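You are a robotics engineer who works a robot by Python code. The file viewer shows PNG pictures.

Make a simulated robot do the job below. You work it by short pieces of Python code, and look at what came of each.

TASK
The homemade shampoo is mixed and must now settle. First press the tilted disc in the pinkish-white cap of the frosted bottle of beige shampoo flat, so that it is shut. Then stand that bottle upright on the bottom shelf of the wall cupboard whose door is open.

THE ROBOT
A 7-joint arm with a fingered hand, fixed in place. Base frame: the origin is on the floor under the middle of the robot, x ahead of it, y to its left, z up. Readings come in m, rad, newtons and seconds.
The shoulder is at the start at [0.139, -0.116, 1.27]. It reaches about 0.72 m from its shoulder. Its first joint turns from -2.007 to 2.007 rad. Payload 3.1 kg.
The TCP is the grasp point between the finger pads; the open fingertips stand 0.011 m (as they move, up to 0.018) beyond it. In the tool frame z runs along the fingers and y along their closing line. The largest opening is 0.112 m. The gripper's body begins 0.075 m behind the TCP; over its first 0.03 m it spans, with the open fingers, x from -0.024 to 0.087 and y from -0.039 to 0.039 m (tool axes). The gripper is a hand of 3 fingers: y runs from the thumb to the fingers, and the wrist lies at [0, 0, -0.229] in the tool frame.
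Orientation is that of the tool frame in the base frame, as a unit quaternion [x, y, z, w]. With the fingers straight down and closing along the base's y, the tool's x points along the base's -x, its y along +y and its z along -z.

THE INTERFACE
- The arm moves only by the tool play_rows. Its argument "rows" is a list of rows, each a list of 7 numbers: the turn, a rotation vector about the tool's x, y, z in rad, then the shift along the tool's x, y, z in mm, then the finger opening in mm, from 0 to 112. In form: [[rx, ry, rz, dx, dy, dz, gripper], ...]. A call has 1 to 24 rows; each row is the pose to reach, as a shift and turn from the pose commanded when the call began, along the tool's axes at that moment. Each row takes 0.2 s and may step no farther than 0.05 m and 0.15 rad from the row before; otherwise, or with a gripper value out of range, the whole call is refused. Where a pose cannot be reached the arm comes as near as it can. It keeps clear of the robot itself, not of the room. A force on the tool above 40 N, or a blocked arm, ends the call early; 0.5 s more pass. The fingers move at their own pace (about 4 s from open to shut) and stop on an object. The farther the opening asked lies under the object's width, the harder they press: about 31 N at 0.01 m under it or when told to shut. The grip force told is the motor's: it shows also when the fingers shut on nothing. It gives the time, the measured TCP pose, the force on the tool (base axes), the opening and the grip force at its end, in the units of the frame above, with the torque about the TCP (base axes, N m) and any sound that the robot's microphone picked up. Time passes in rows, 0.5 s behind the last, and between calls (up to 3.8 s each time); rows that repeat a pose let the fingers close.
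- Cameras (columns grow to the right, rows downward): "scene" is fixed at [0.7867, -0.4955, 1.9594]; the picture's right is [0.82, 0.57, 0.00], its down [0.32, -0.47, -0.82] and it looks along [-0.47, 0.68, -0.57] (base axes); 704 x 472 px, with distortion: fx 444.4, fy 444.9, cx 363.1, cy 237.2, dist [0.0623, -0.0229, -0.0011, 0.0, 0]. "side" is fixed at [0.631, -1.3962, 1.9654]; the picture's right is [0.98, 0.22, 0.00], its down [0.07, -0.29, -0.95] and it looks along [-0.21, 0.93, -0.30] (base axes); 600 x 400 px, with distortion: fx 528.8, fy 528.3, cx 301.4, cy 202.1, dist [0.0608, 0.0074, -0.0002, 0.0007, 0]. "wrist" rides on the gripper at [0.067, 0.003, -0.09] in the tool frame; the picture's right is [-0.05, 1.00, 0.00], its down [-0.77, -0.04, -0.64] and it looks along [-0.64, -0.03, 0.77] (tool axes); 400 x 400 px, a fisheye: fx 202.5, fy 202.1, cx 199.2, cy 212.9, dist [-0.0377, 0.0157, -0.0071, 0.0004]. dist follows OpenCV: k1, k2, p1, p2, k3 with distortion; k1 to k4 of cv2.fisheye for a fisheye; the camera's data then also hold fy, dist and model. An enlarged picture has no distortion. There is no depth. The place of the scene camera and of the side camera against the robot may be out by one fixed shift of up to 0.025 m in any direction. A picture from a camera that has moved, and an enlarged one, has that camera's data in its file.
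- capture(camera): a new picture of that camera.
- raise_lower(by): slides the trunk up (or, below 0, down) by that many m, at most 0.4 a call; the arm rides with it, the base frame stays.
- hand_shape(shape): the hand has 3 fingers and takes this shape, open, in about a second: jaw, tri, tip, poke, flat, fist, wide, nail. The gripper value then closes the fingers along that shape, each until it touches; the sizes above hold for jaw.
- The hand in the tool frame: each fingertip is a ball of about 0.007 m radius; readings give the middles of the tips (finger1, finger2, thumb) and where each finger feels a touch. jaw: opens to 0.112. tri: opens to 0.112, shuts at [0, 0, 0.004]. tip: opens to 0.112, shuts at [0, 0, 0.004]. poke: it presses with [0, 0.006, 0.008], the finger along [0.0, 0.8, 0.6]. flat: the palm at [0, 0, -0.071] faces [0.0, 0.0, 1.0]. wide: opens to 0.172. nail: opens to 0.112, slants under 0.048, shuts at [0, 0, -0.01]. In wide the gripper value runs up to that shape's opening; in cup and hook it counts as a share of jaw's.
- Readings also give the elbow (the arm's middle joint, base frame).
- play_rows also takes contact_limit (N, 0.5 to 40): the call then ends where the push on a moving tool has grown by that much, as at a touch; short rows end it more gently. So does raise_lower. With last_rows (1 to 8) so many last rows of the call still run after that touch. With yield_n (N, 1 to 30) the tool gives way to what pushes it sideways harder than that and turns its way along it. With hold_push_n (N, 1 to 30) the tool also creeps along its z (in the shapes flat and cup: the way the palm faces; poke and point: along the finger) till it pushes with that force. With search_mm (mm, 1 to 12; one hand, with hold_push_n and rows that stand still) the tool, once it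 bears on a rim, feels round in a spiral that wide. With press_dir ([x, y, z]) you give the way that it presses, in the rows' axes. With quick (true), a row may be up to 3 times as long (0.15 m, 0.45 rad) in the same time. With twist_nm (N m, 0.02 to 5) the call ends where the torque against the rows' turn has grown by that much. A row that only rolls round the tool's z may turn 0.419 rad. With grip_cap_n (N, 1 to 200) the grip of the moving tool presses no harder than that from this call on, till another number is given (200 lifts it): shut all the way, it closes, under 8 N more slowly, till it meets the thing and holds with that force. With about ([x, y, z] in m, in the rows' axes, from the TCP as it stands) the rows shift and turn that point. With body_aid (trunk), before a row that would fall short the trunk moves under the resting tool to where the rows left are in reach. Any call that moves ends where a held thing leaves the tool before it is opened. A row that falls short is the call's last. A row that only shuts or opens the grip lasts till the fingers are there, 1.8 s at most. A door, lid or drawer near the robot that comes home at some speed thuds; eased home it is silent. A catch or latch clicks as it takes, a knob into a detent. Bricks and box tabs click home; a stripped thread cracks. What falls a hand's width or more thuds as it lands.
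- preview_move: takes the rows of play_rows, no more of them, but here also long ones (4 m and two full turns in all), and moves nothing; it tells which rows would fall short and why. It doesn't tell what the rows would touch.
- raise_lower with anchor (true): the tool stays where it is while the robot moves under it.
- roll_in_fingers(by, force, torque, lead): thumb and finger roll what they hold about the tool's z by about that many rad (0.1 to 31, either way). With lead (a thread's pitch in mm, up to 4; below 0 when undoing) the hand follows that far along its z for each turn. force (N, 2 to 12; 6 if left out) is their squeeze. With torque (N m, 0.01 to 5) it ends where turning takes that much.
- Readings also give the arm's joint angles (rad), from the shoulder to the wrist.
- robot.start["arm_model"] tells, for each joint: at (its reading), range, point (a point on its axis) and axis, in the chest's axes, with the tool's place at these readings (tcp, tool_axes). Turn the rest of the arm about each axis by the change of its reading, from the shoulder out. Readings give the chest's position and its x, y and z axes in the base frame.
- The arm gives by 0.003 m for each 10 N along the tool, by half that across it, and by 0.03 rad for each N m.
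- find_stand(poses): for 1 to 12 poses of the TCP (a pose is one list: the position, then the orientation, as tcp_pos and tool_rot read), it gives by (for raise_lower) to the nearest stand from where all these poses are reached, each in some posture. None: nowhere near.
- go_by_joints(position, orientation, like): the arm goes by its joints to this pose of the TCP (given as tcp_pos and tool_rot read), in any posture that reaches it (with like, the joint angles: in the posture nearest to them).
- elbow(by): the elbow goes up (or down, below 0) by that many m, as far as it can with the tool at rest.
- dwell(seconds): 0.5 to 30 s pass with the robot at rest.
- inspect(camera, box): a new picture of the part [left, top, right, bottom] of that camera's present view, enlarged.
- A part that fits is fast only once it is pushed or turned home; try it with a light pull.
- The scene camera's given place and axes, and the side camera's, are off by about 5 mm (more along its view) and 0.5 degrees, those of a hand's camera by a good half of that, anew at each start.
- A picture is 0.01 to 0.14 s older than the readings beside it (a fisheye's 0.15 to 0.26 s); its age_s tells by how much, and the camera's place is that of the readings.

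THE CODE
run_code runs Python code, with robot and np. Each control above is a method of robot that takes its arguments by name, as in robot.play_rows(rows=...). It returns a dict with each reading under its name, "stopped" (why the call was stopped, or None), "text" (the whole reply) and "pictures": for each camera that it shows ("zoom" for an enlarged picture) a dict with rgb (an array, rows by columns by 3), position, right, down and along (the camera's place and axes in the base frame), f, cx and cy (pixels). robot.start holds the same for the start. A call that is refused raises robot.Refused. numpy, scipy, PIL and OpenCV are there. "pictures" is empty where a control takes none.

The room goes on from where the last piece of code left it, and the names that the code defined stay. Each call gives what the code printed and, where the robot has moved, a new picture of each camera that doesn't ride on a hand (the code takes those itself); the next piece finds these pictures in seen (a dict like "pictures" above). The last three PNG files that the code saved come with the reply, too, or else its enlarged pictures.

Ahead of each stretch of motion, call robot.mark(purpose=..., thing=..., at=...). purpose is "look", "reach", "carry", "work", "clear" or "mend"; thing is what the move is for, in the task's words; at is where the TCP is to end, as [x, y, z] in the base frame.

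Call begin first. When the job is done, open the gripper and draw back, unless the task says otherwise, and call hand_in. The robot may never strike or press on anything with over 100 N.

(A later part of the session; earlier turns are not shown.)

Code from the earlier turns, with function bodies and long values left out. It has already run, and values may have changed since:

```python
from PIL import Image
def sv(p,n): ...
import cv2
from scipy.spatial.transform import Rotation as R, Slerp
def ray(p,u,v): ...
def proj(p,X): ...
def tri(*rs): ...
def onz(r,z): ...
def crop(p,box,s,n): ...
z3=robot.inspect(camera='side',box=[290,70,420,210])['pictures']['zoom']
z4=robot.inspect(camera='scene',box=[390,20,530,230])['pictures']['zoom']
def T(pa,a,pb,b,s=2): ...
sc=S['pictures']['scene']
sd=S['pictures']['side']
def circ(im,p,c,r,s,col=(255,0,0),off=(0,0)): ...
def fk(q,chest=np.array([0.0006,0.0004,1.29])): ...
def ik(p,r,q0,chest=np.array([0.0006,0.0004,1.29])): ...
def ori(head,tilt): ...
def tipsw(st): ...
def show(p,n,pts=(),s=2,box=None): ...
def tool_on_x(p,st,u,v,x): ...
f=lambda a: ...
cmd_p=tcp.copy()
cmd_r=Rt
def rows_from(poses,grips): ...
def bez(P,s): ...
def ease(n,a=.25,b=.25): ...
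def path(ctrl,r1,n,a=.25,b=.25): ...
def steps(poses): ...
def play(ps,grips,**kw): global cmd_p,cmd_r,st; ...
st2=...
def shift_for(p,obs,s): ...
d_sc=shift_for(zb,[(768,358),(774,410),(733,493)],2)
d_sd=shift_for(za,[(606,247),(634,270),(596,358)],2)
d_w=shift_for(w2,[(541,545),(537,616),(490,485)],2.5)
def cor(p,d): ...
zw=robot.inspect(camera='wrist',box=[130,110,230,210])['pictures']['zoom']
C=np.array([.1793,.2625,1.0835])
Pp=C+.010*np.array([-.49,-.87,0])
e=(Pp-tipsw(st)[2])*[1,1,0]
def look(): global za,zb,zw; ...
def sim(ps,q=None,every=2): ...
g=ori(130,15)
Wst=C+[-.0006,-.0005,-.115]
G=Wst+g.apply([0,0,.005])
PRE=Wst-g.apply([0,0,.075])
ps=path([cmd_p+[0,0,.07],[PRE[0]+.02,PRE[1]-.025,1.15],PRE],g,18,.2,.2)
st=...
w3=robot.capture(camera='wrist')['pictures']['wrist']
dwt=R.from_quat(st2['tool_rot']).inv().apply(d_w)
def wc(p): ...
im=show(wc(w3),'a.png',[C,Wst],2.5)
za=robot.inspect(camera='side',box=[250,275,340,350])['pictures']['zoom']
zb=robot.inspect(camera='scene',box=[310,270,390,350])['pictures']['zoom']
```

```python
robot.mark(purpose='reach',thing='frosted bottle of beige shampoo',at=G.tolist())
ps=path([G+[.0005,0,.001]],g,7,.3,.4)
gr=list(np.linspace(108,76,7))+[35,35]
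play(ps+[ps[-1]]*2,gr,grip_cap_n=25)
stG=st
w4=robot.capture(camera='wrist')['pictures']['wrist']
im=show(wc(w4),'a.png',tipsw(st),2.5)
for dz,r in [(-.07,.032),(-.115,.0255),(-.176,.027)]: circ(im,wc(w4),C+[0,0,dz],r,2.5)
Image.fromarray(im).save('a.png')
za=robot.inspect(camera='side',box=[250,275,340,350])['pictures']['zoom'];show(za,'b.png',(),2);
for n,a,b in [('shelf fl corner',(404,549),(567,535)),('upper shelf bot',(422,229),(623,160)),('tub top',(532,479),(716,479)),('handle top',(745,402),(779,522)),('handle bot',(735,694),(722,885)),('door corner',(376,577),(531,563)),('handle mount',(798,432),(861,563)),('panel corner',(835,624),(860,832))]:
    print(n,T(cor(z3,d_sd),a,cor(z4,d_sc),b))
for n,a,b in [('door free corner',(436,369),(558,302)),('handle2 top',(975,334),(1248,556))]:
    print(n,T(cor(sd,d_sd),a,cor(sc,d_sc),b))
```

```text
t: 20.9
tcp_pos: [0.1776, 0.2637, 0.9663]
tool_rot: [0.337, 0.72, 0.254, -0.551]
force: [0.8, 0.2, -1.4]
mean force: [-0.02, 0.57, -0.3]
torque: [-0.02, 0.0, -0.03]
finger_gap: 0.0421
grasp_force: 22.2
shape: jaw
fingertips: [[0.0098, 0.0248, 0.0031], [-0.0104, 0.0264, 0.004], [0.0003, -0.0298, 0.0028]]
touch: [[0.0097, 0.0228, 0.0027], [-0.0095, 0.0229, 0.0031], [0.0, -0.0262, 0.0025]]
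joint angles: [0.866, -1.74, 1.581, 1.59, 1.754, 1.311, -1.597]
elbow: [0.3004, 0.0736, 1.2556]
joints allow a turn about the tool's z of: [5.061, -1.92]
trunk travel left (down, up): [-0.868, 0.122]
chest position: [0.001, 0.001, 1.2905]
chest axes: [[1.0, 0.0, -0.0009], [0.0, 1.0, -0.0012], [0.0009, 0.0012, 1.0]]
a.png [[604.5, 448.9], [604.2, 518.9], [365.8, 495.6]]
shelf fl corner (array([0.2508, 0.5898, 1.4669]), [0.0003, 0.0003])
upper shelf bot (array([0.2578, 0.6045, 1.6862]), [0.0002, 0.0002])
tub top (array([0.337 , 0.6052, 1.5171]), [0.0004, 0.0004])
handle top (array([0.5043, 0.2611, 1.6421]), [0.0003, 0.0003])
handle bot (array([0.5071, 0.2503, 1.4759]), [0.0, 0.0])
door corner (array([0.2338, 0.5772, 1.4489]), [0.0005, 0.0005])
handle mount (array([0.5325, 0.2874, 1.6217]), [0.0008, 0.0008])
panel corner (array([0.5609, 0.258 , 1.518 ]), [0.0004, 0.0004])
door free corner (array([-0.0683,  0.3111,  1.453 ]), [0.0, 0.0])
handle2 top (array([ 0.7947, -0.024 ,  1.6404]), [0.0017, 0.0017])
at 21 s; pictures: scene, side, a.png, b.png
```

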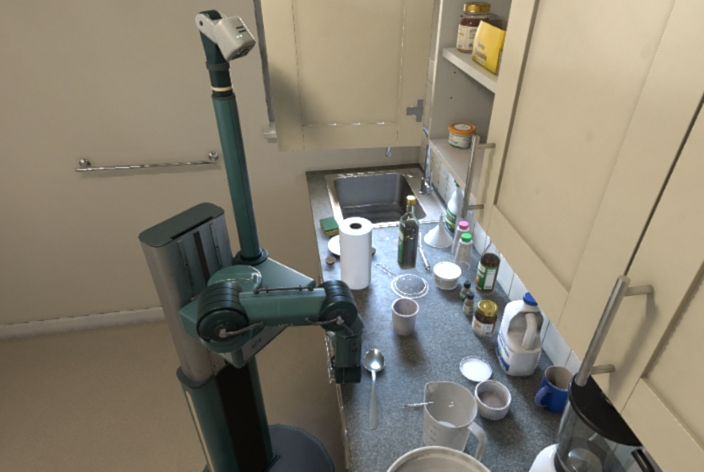

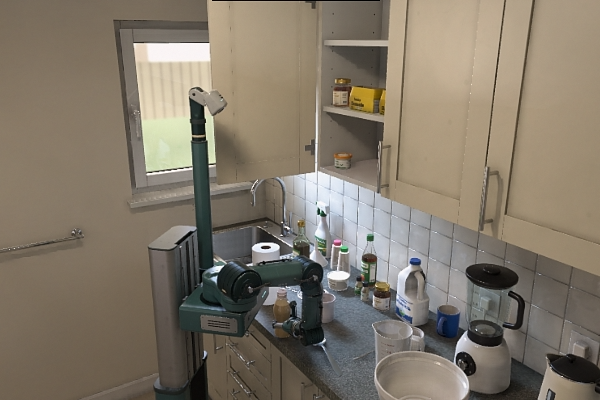

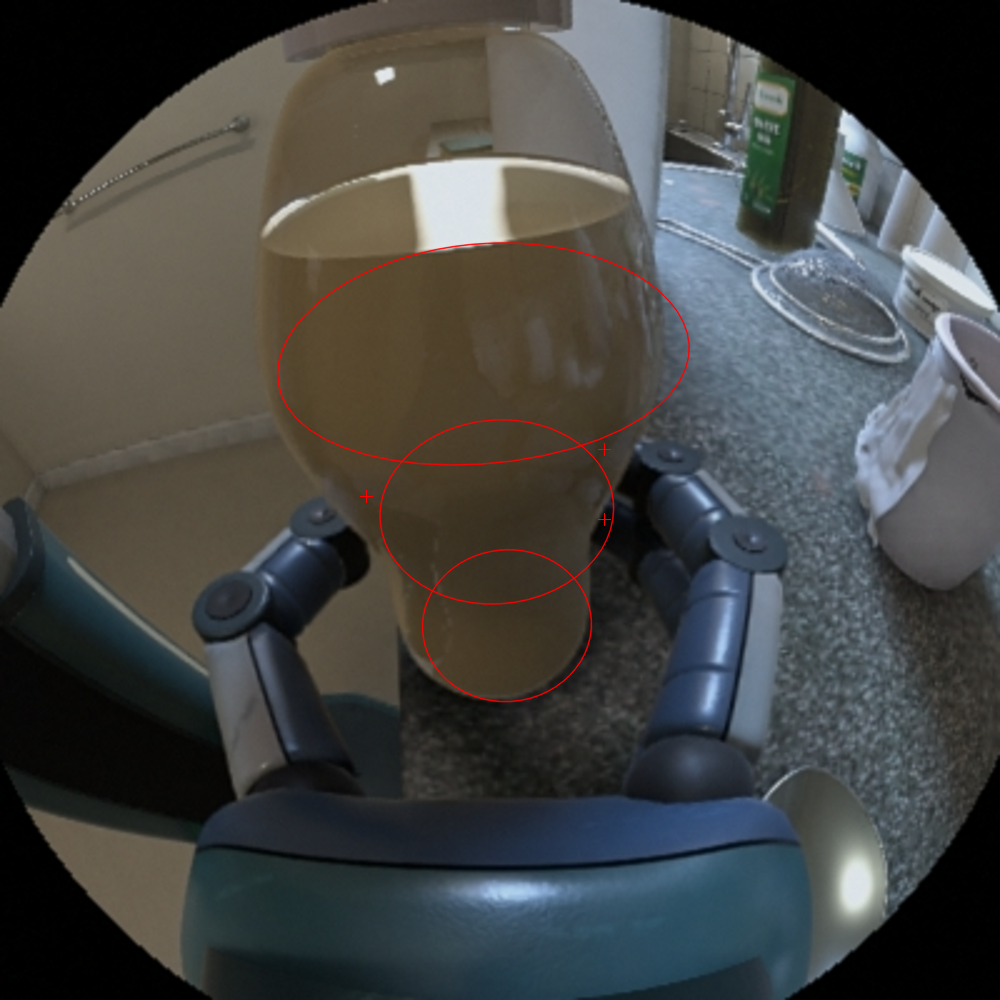

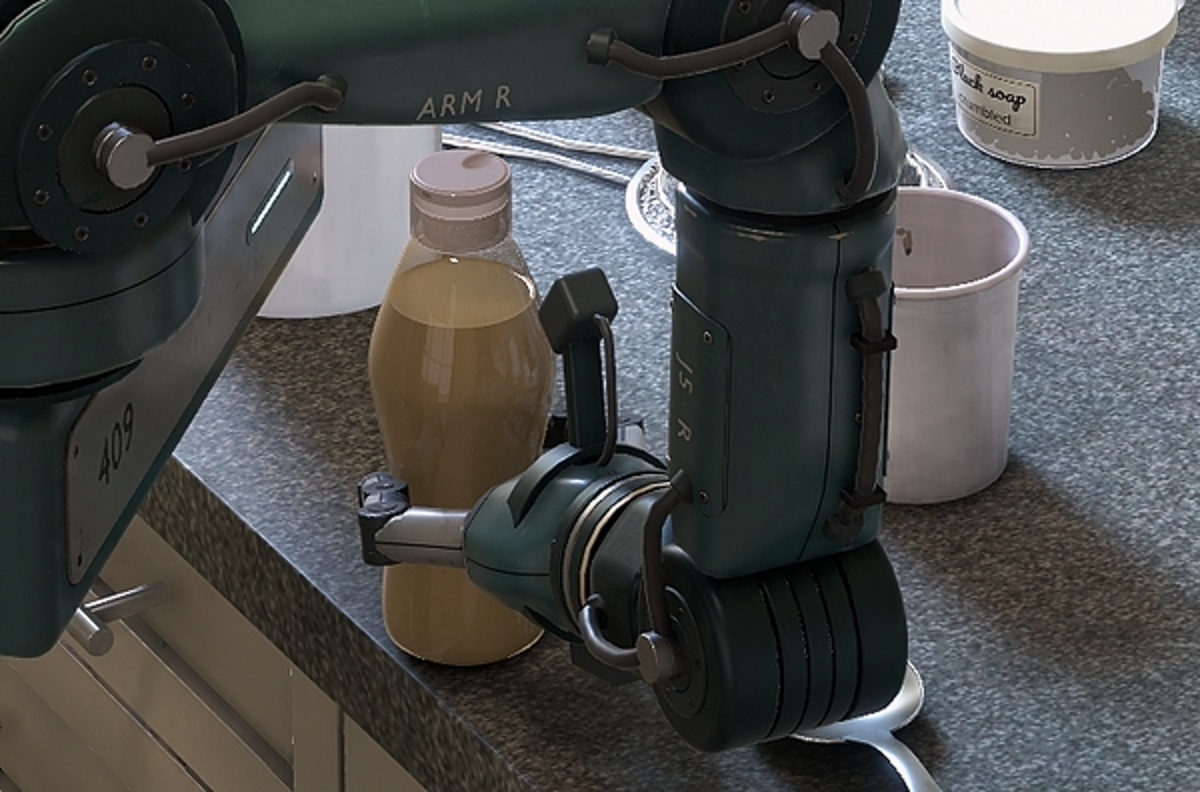

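```python
A=np.array([.251,.590,0]);uu=np.array([.7136,-.7006,0]);nn=np.array([.7006,.7136,0]);Z=np.array([0,0,1.])
def cup(u,n,z): return A+u*uu+n*nn+z*Z
def unz(p): return np.array([(p-A)@uu,(p-A)@nn,p[2]])
FR=cup(.205,-.075,1.547);PL=cup(.2,.08,1.547)
def carry(p0,n=24):
    out=[]
    for s in ease(n,.25,.25):
        h=130+(55-130)*(0.25*s+0.75*s**3)
        out.append((bez([p0,p0+[0.0,0.0,.25],cup(.2,-.2,1.547),FR],s),ori(h,15)))
    return out
ps=carry(cmd_p);print(steps(ps));q=sim(ps);sim([(FR+(PL-FR)*s,ori(55,15)) for s in (.25,.5,.75,1)],q)
print(robot.preview_move(rows=rows_from(ps,[35]*24))['text'])
pp=ps[1::2]+[(PL,ori(55,15)),(PL-.025*Z,ori(55,15))]
print(robot.preview_move(rows=rows_from(pp,[35]*14))['text'])
```

```text
(np.float64(0.0445107683920567), 0.1273196065679531)
1 [0.176 0.266 0.982] [ 0.89 -1.76  1.52  1.65  1.76  1.31 -1.59] dq 0.04 0.0 el [0.3  0.07 1.27] wr [0.32 0.1  1.04]
3 [0.177 0.266 1.025] [ 0.95 -1.82  1.34  1.8   1.77  1.31 -1.57] dq 0.1 0.0 el [0.29 0.07 1.31] wr [0.32 0.09 1.08]
5 [0.182 0.269 1.098] [ 1.01 -1.87  1.04  2.    1.76  1.29 -1.47] dq 0.16 0.0 el [0.28 0.05 1.38] wr [0.31 0.09 1.16]
7 [0.193 0.275 1.186] [ 1.04 -1.89  0.69  2.12  1.74  1.24 -1.24] dq 0.17 0.0 el [0.25 0.01 1.45] wr [0.31 0.09 1.25]
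9 [0.208 0.285 1.272] [ 1.03 -1.88  0.39  2.12  1.69  1.16 -0.92] dq 0.16 0.0 el [ 0.21 -0.03  1.5 ] wr [0.32 0.09 1.33]
11 [0.226 0.297 1.351] [ 0.99 -1.86  0.17  2.02  1.62  1.05 -0.58] dq 0.17 0.0 el [ 0.18 -0.06  1.52] wr [0.31 0.09 1.41]
13 [0.248 0.313 1.422] [ 0.93 -1.84  0.04  1.86  1.5   0.9  -0.22] dq 0.18 0.0 el [ 0.17 -0.08  1.52] wr [0.31 0.1  1.48]
15 [0.273 0.332 1.48 ] [ 0.84 -1.83 -0.02  1.68  1.27  0.68  0.18] dq 0.21 0.0 el [ 0.17 -0.08  1.53] wr [0.29 0.11 1.54]
17 [0.301 0.354 1.521] [ 0.79 -1.91  0.01  1.46  0.7   0.47  0.85] dq 0.39 0.001 el [ 0.17 -0.07  1.53] wr [0.27 0.13 1.58]
19 [0.325 0.375 1.542] [ 0.92 -2.15  0.22  1.1  -0.09  0.51  1.66] dq 0.36 0.001 el [ 0.17 -0.03  1.51] wr [0.24 0.17 1.6 ]
21 [0.34  0.388 1.547] [ 0.91 -2.23  0.37  0.85 -0.47  0.68  2.03] dq 0.15 0.0 el [0.17 0.   1.5 ] wr [0.22 0.2  1.61]
23 [0.345 0.393 1.547] [ 0.87 -2.23  0.42  0.77 -0.58  0.75  2.13] dq 0.03 0.0 el [0.18 0.02 1.49] wr [0.22 0.21 1.61]
1 [0.397 0.45  1.547] [ 0.44 -1.75  0.54  0.57 -0.49  0.8   2.02] dq 0.25 0.0 el [0.22 0.09 1.48] wr [0.27 0.27 1.61]
3 [0.45  0.507 1.547] [-0.04 -1.16  0.61  0.44 -0.32  0.82  1.86] dq 0.32 0.0 el [0.26 0.16 1.46] wr [0.32 0.33 1.61]
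every row is in reach
fingertips at the last pose, as now bent (base frame): [[0.371, 0.384, 1.553], [0.37, 0.379, 1.534], [0.324, 0.413, 1.544]]
every row is in reach
fingertips at the last pose, as now bent (base frame): [[0.476, 0.498, 1.528], [0.475, 0.493, 1.509], [0.429, 0.527, 1.519]]
at 21 s; pictures: scene, side
```

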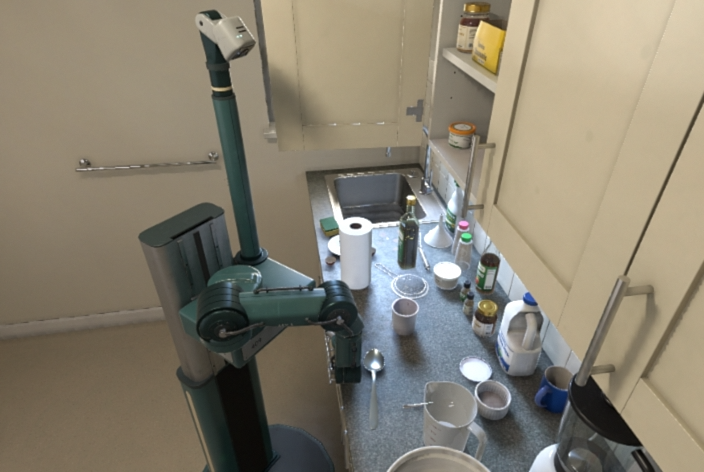

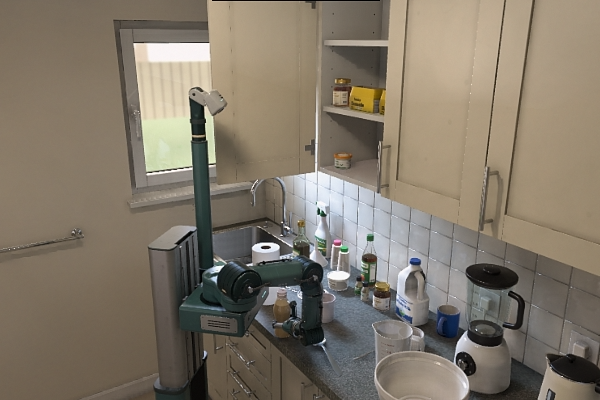

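```python
HD=62
robot.mark(purpose='carry',thing='frosted bottle of beige shampoo',at=[PL[0],PL[1],1.526])
play(path([cmd_p+.035*Z],g,4,.5,.25),35)
w5=robot.capture(camera='wrist')['pictures']['wrist']
ok=(not st['stopped']) and abs(st['finger_gap']-stG['finger_gap'])<.003 and st['force'][2]<-1.5
print('ok',ok)
if ok:
    p0=cmd_p.copy();ps=[]
    for s in ease(24,.2,.35):
        h=130+(HD-130)*(0.3*s+0.7*s**3)
        ps.append((bez([p0,p0+[0.0,0.0,.22],cup(.2,-.2,1.547),FR],s),ori(h,15)))
    print(steps(ps));play(ps,35)
w6=robot.capture(camera='wrist')['pictures']['wrist']
Image.fromarray(np.hstack([cv2.resize(w['rgb'],None,fx=2,fy=2,interpolation=cv2.INTER_CUBIC) for w in (w4,w6)])).save('a.png')
za=robot.inspect(camera='side',box=[290,100,400,205])['pictures']['zoom'];show(cor(za,d_sd),'b.png',tipsw(st),2)
zb=robot.inspect(camera='scene',box=[370,60,510,200])['pictures']['zoom'];show(cor(zb,d_sc),'c.png',tipsw(st),2);
```

```text
t: 22.1
tcp_pos: [0.1773, 0.2653, 0.9996]
tool_rot: [0.337, 0.72, 0.254, -0.551]
force: [0.7, 0.1, -3.5]
torque: [0.02, -0.01, -0.02]
finger_gap: 0.042
grasp_force: 21.8
shape: jaw
fingertips: [[0.0098, 0.0248, 0.0031], [-0.0104, 0.0264, 0.004], [0.0003, -0.0298, 0.0028]]
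touch: [[0.0101, 0.0213, 0.003], [-0.0098, 0.0229, 0.0034], [0.0002, -0.026, 0.0032]]
joint angles: [0.942, -1.812, 1.443, 1.688, 1.738, 1.304, -1.557]
elbow: [0.2971, 0.068, 1.2867]
joints allow a turn about the tool's z of: [5.061, -1.745]
trunk travel left (down, up): [-0.868, 0.122]
chest position: [0.0011, 0.002, 1.2909]
chest axes: [[1.0, 0.0, -0.0011], [0.0, 1.0, -0.0014], [0.0011, 0.0014, 1.0]]
ok True
(np.float64(0.04280323563538859), 0.10153552255462654)
t: 27.2
tcp_pos: [0.3459, 0.3928, 1.5455]
tool_rot: [0.68, 0.41, 0.52, -0.315]
force: [-0.7, -0.5, -3.4]
torque: [-0.01, -0.02, 0.03]
finger_gap: 0.042
grasp_force: 21.9
shape: jaw
fingertips: [[0.0098, 0.0248, 0.0031], [-0.0104, 0.0264, 0.004], [0.0003, -0.0298, 0.0028]]
touch: [[0.0096, 0.021, 0.004], [-0.0097, 0.0233, 0.0033], [-0.0004, -0.0265, 0.0014]]
joint angles: [0.714, -2.026, 0.232, 1.066, -0.407, 0.578, 1.977]
elbow: [0.1856, -0.0083, 1.5117]
joints allow a turn about the tool's z of: [1.222, -5.061]
trunk travel left (down, up): [-0.868, 0.122]
chest position: [0.0006, 0.002, 1.291]
chest axes: [[1.0, 0.0, -0.0007], [0.0, 1.0, -0.0014], [0.0007, 0.0014, 1.0]]
b.png [[588.4, 437.0], [584.5, 481.0], [490.2, 440.3]]
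c.png [[687.5, 560.6], [673.9, 619.6], [587.6, 531.5]]
at 27 s; pictures: scene, side, a.png, b.png, c.png
```

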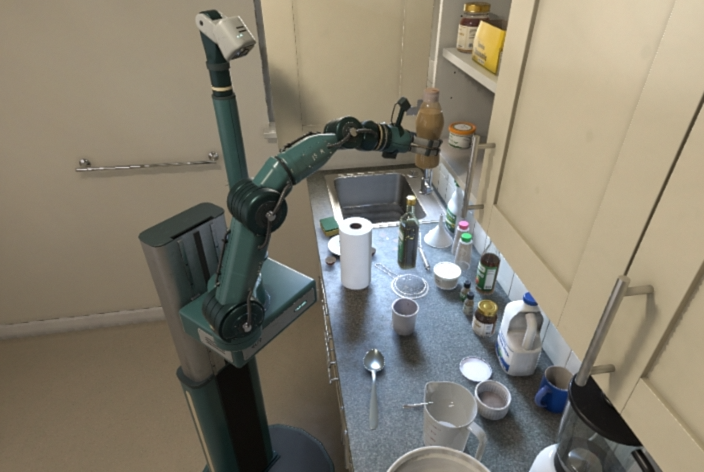

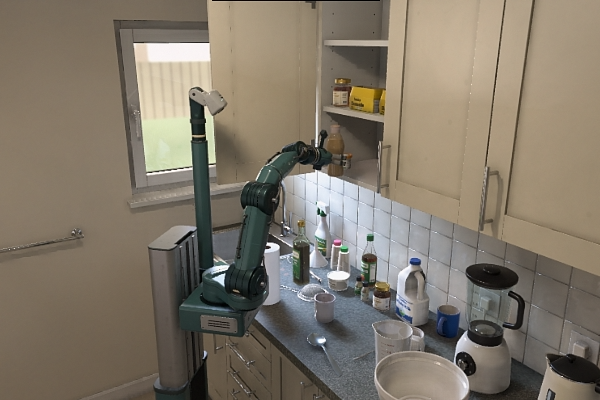

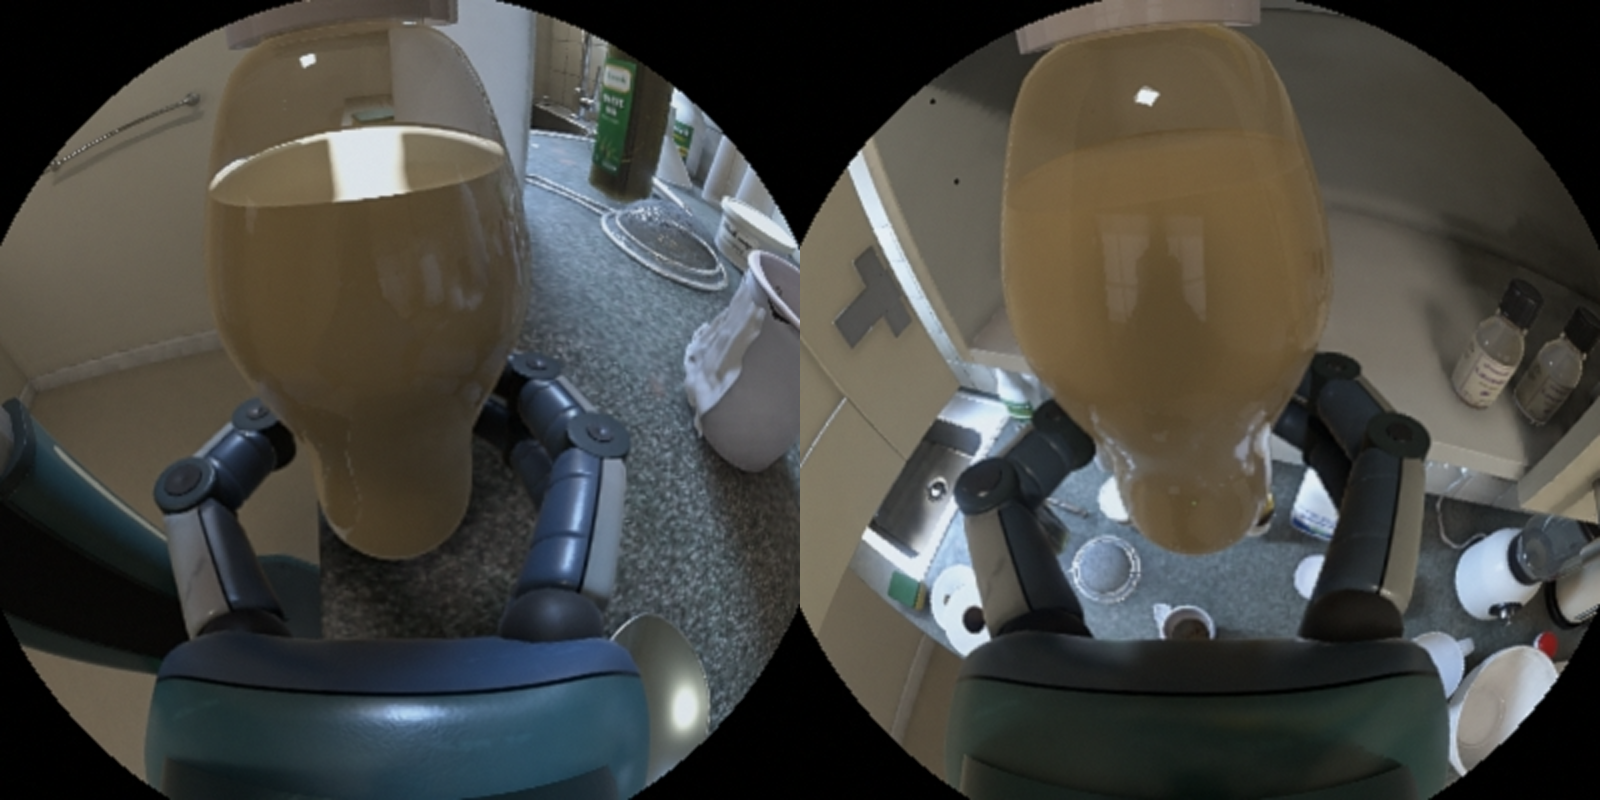

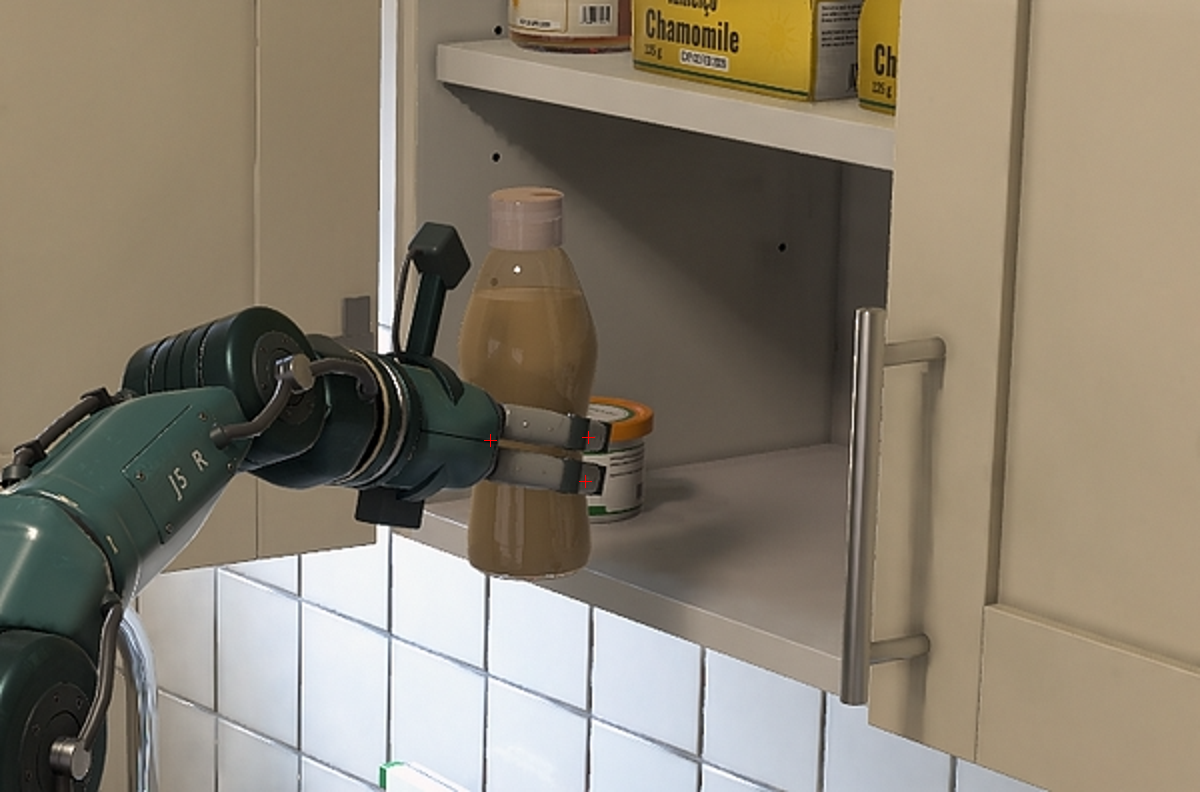

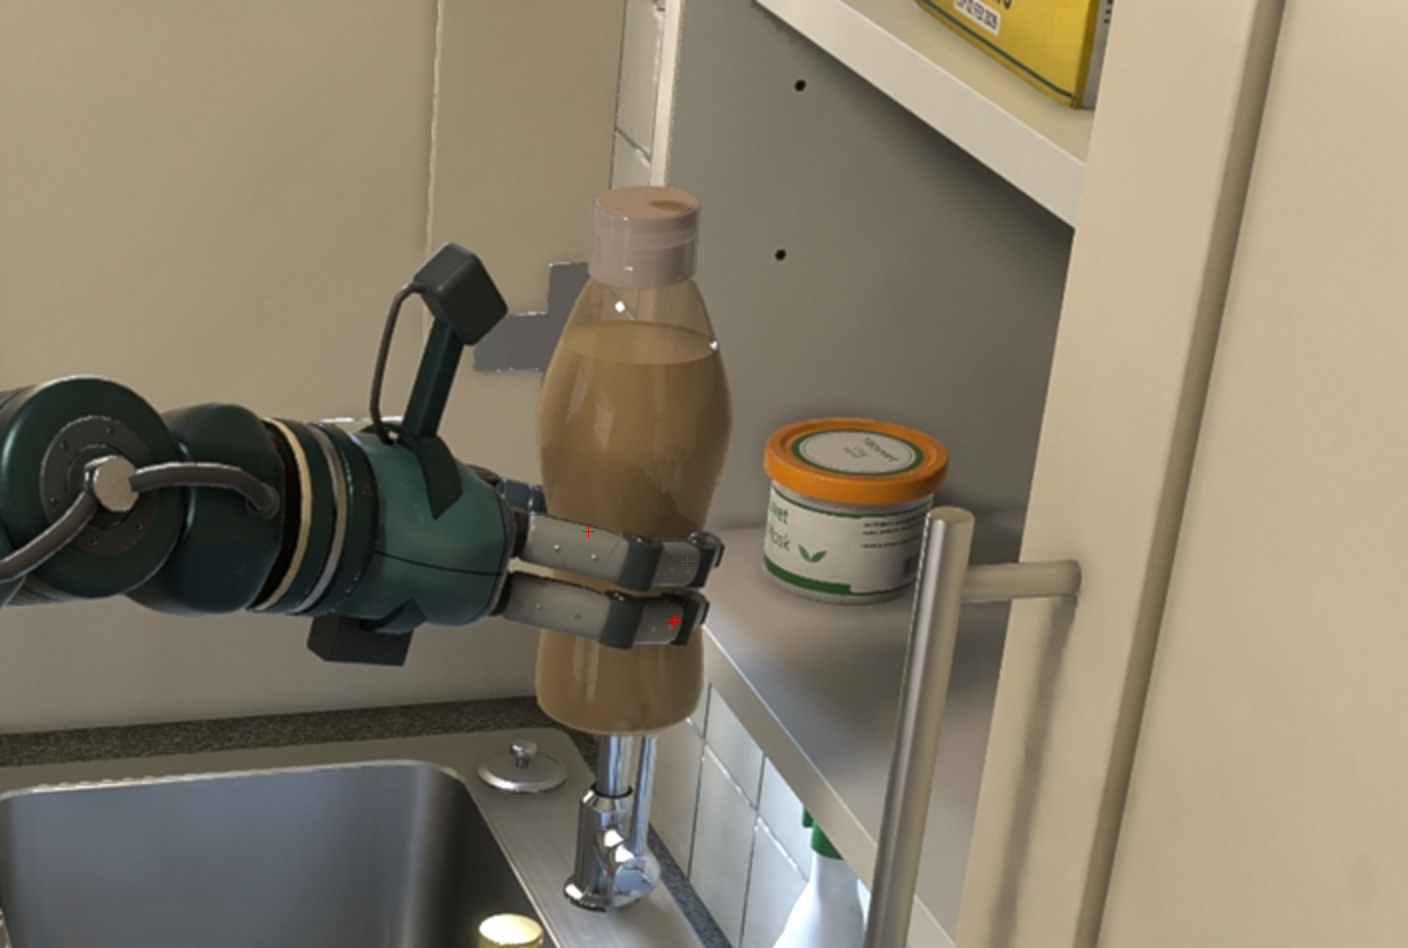

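```python
for n,u,v in [('small1',337,194),('small2',368,203),('front right',362,233),('front left',85,173),('front mid',315,221)]: print(n,unz(onz(ray(wc(w6),u,v),1.467)))
top=T(cor(za,d_sd),(526,193),cor(zb,d_sc),(647,203));bot=T(cor(za,d_sd),(529,559),cor(zb,d_sc),(619,695));print(top,bot,unz(top[0]),unz(bot[0]))
ax=top[0]-bot[0];print(ax,np.degrees(np.arccos(ax[2]/np.linalg.norm(ax))))
zw=robot.inspect(camera='wrist',box=[240,90,400,260])['pictures']['zoom']
show(wc(w6),'a.png',[cup(u,n,1.467) for u in (0,.1,.2,.25,.3,.364) for n in (0,.08,.16)],2.5);
```

```text
small1 [0.3532 0.0406 1.467 ]
small2 [0.4093 0.0413 1.467 ]
front right [ 0.3838 -0.0118  1.467 ]
front left [ 0.0114 -0.0021  1.467 ]
front mid [ 0.3151 -0.0103  1.467 ]
(array([0.3366, 0.4014, 1.6635]), [0.0003, 0.0003]) (array([0.3411, 0.4036, 1.4903]), [0.0, 0.0]) [ 0.1932 -0.0746  1.6635] [ 0.1949 -0.0698  1.4903]
[-0.0045 -0.0022  0.1732] 1.6528115411213098
a.png [[202.9, 429.1], [272.3, 349.2], [329.7, 292.0], [337.0, 447.9], [400.9, 355.1], [447.8, 293.8], [536.4, 481.7], [569.5, 375.0], [589.8, 308.1], [649.8, 504.0], [660.4, 391.5], [664.2, 320.9], [757.2, 527.4], [747.7, 411.4], [736.4, 337.1], [872.4, 554.9], [846.4, 438.9], [821.1, 361.0]]
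at 27 s; pictures: a.png
```

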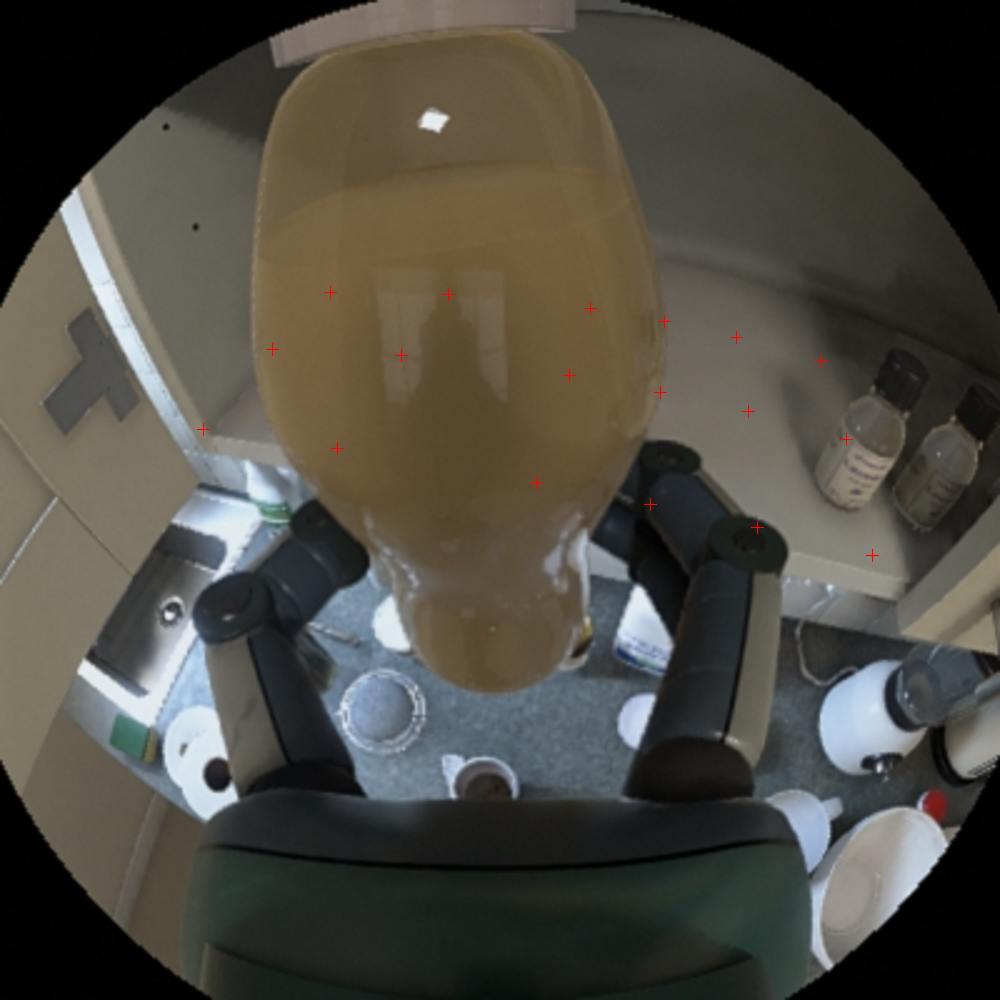

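```python
gP=ori(HD-2,16.3);PL=cup(.21,.08,1.537)
ps=path([cup(.208,.02,1.549),cup(.21,.08,1.552),PL],gP,10,.3,.4)
pv=robot.preview_move(rows=rows_from(ps+[(PL-.02*Z,gP)],[35]*11))['text'];print(steps(ps),pv)
if pv.startswith('every row'):
    robot.mark(purpose='carry',thing='frosted bottle of beige shampoo',at=[PL[0],PL[1],1.526])
    play(ps,35)
    if not st['stopped'] and st['force'][2]<-2:
        play([(cmd_p-.002*(i+1)*Z,cmd_r) for i in range(12)],35,contact_limit=4.5)
w7=robot.capture(camera='wrist')['pictures']['wrist'];show(w7,'a.png',(),2.5)
za=robot.inspect(camera='side',box=[310,105,400,195])['pictures']['zoom'];show(za,'b.png',(),2)
zb=robot.inspect(camera='scene',box=[400,60,520,200])['pictures']['zoom'];show(zb,'c.png',(),2);
```

```text
(np.float64(0.03281020958405564), 0.006404918310576497) every row is in reach
fingertips at the last pose, as now bent (base frame): [[0.484, 0.493, 1.523], [0.483, 0.487, 1.504], [0.435, 0.518, 1.514]]
t: 30.2
tcp_pos: [0.459, 0.5008, 1.5333]
tool_rot: [0.693, 0.401, 0.517, -0.302]
force: [-0.2, 0.0, -3.2]
torque: [-0.01, -0.02, 0.0]
finger_gap: 0.042
grasp_force: 21.7
shape: jaw
fingertips: [[0.0098, 0.0248, 0.0031], [-0.0094, 0.0264, 0.0039], [0.0002, -0.0313, 0.003]]
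touch: [[0.0095, 0.0213, 0.0036], [-0.0094, 0.0234, 0.0029], [0.0005, -0.0273, 0.0023]]
joint angles: [0.038, -1.166, 0.562, 0.567, -0.108, 0.73, 1.679]
elbow: [0.2642, 0.1327, 1.4741]
joints allow a turn about the tool's z of: [1.222, -4.538]
trunk travel left (down, up): [-0.868, 0.122]
chest position: [0.0011, 0.0033, 1.2904]
chest axes: [[1.0, 0.0, -0.0016], [0.0, 1.0, -0.0026], [0.0016, 0.0026, 1.0]]
t: 32.3
tcp_pos: [0.4585, 0.4993, 1.5237]
tool_rot: [0.694, 0.4, 0.517, -0.302]
force: [-1.6, 0.0, -1.2]
torque: [0.01, 0.03, 0.0]
finger_gap: 0.042
grasp_force: 22.0
shape: jaw
fingertips: [[0.0098, 0.0248, 0.0031], [-0.0094, 0.0264, 0.0039], [0.0002, -0.0313, 0.003]]
touch: [[0.0094, 0.0208, 0.0027], [-0.0106, 0.0225, 0.0028], [0.0, -0.0269, 0.0025]]
joint angles: [0.093, -1.227, 0.571, 0.602, -0.126, 0.686, 1.696]
elbow: [0.2629, 0.1297, 1.4678]
joints allow a turn about the tool's z of: [1.222, -4.712]
trunk travel left (down, up): [-0.868, 0.122]
chest position: [0.0008, 0.0028, 1.2904]
chest axes: [[1.0, 0.0, -0.0013], [0.0, 1.0, -0.0022], [0.0013, 0.0022, 1.0]]
stopped in row 8: the force on the tool changed by as much as was asked; the commanded pose now lies on the row's line, as far along as the tool got
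at 32 s; pictures: scene, side, a.png, b.png, c.png
```

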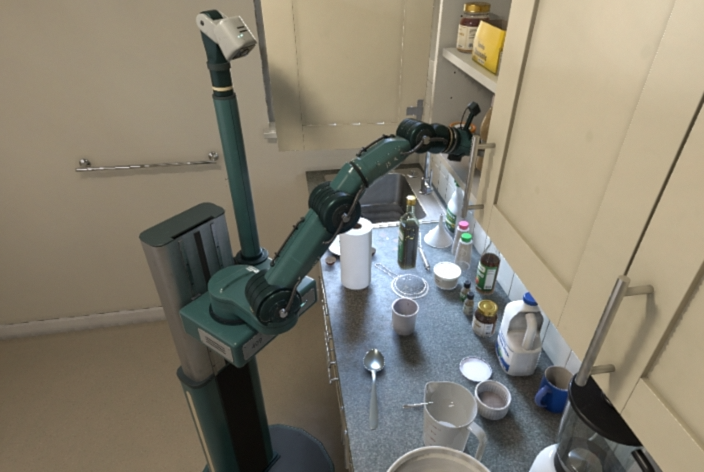

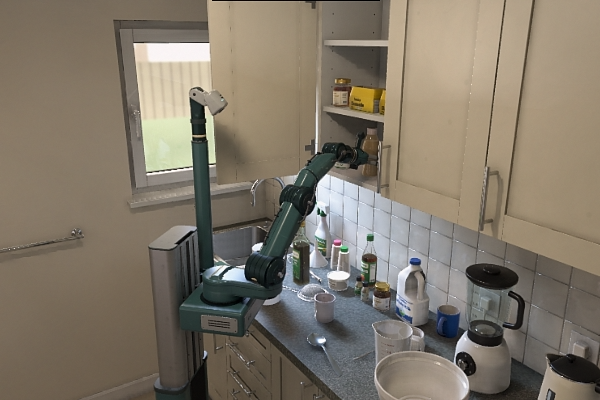

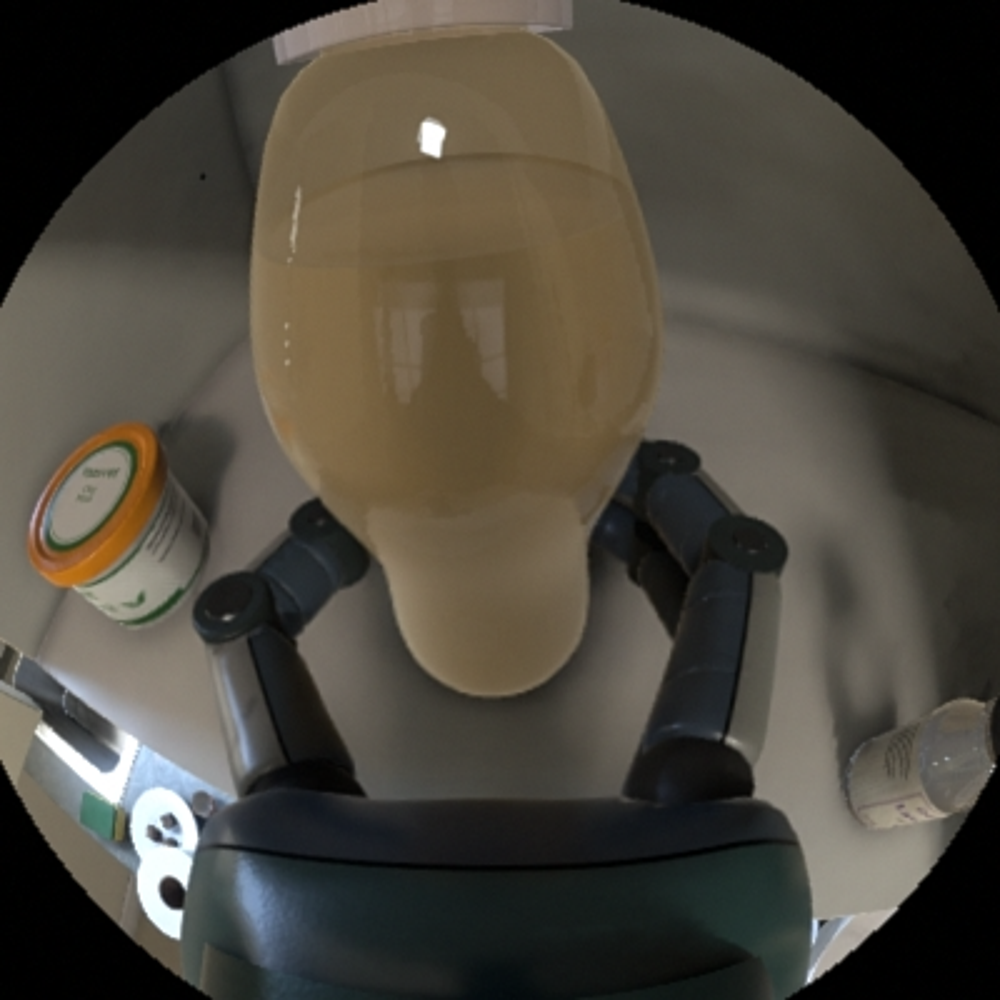

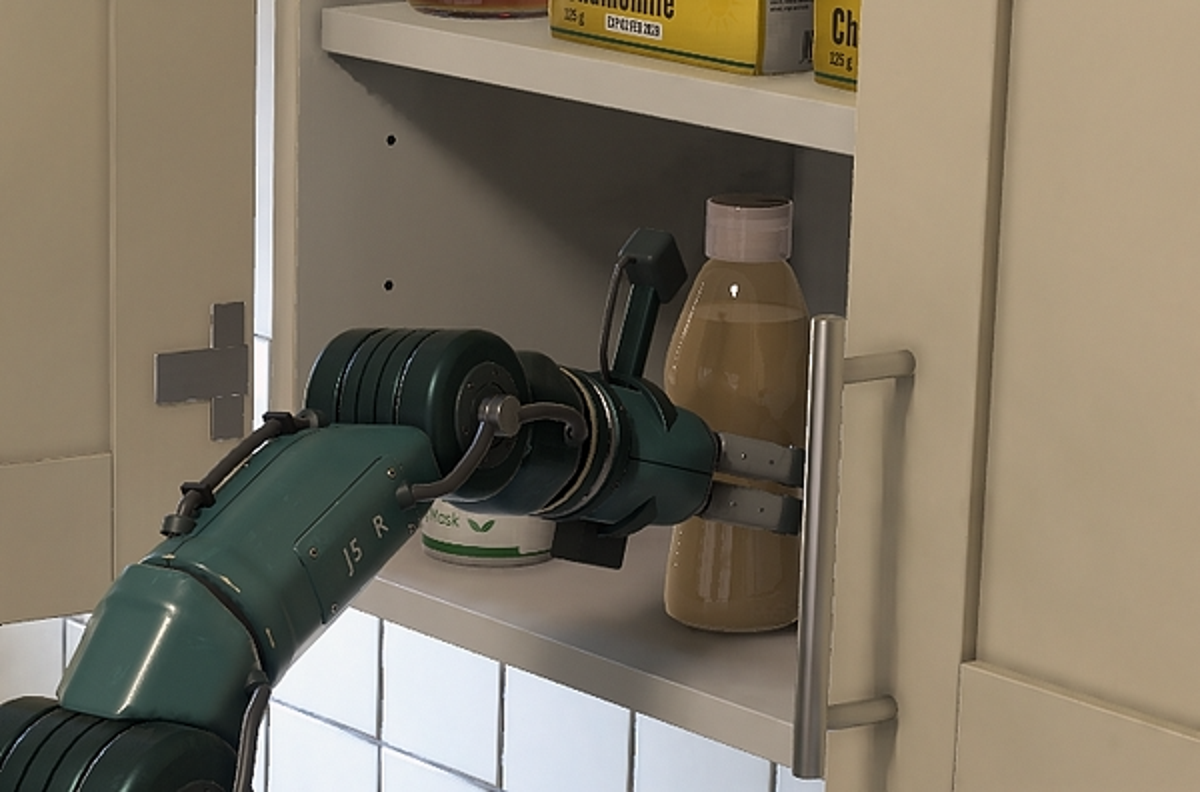

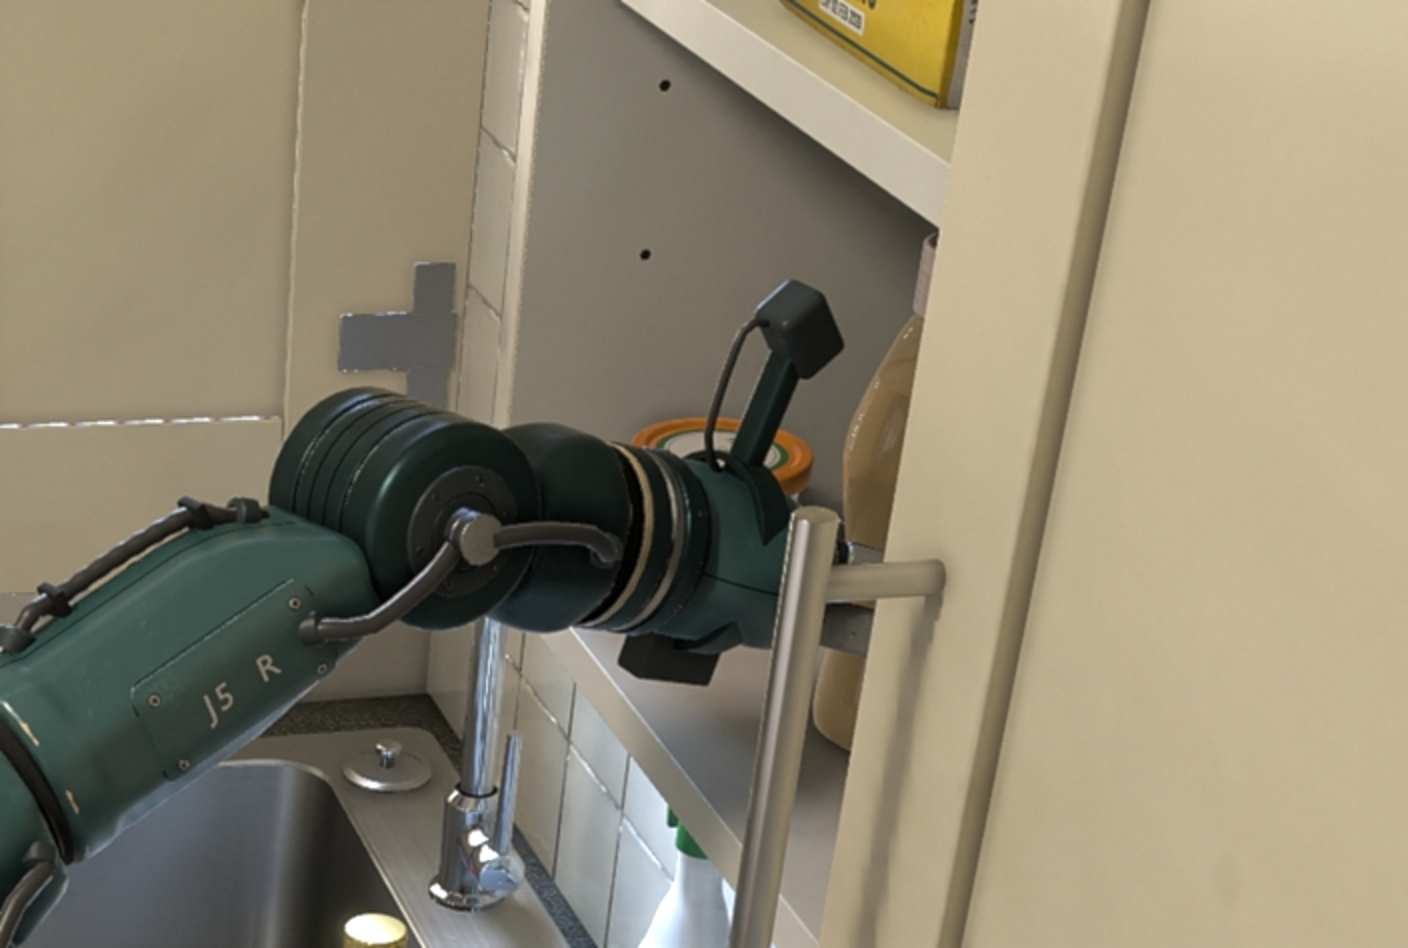

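```python
hd=np.array([np.cos(np.radians(60)),np.sin(np.radians(60)),0])
OUT=cmd_p-.17*hd+.015*Z
robot.mark(purpose='clear',thing='frosted bottle of beige shampoo',at=OUT.tolist())
ps=path([OUT],cmd_r,10,.4,.3)
play([(cmd_p,cmd_r)],88)
if st['finger_gap']>.075 and not st['stopped']:
    play(ps,[88,90,92,95,98,102,106,110,112,112])
w8=robot.capture(camera='wrist')['pictures']['wrist'];show(w8,'a.png',(),2.5)
za=robot.inspect(camera='side',box=[320,115,410,185])['pictures']['zoom'];show(za,'b.png',(),2)
zw=robot.inspect(camera='wrist',box=[150,0,240,80])['pictures']['zoom'];show(zw,'c.png',(),2.5);
```

```text
t: 33.8
tcp_pos: [0.4584, 0.4994, 1.5236]
tool_rot: [0.693, 0.4, 0.518, -0.302]
force: [0.9, -0.1, 0.4]
mean force: [0.26, -0.48, -0.13]
torque: [0.01, -0.02, 0.01]
finger_gap: 0.0866
grasp_force: 0.0
shape: jaw
fingertips: [[0.0106, 0.0506, 0.0044], [-0.0103, 0.0517, 0.0048], [-0.0009, -0.0516, 0.004]]
joint angles: [0.093, -1.227, 0.571, 0.602, -0.126, 0.686, 1.696]
elbow: [0.2629, 0.1297, 1.4678]
joints allow a turn about the tool's z of: [1.222, -4.712]
trunk travel left (down, up): [-0.868, 0.122]
chest position: [0.0007, 0.0028, 1.2904]
chest axes: [[1.0, 0.0, -0.0012], [0.0, 1.0, -0.0023], [0.0012, 0.0023, 1.0]]
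t: 36.7
tcp_pos: [0.3755, 0.3531, 1.539]
tool_rot: [0.693, 0.4, 0.518, -0.303]
force: [0.1, -0.4, 0.8]
torque: [0.02, -0.01, -0.04]
finger_gap: 0.1121
grasp_force: 0.1
shape: jaw
fingertips: [[0.0098, 0.0633, 0.0051], [-0.0105, 0.0624, 0.0036], [0.0, -0.0641, 0.0031]]
joint angles: [0.785, -1.969, 0.148, 1.194, -0.253, 0.529, 1.833]
elbow: [0.1842, -0.035, 1.5204]
joints allow a turn about the tool's z of: [1.396, -4.887]
trunk travel left (down, up): [-0.868, 0.122]
chest position: [0.0014, 0.0005, 1.2911]
chest axes: [[1.0, 0.0, -0.0006], [0.0, 1.0, -0.001], [0.0006, 0.001, 1.0]]
at 37 s; pictures: scene, side, a.png, b.png, c.png
```

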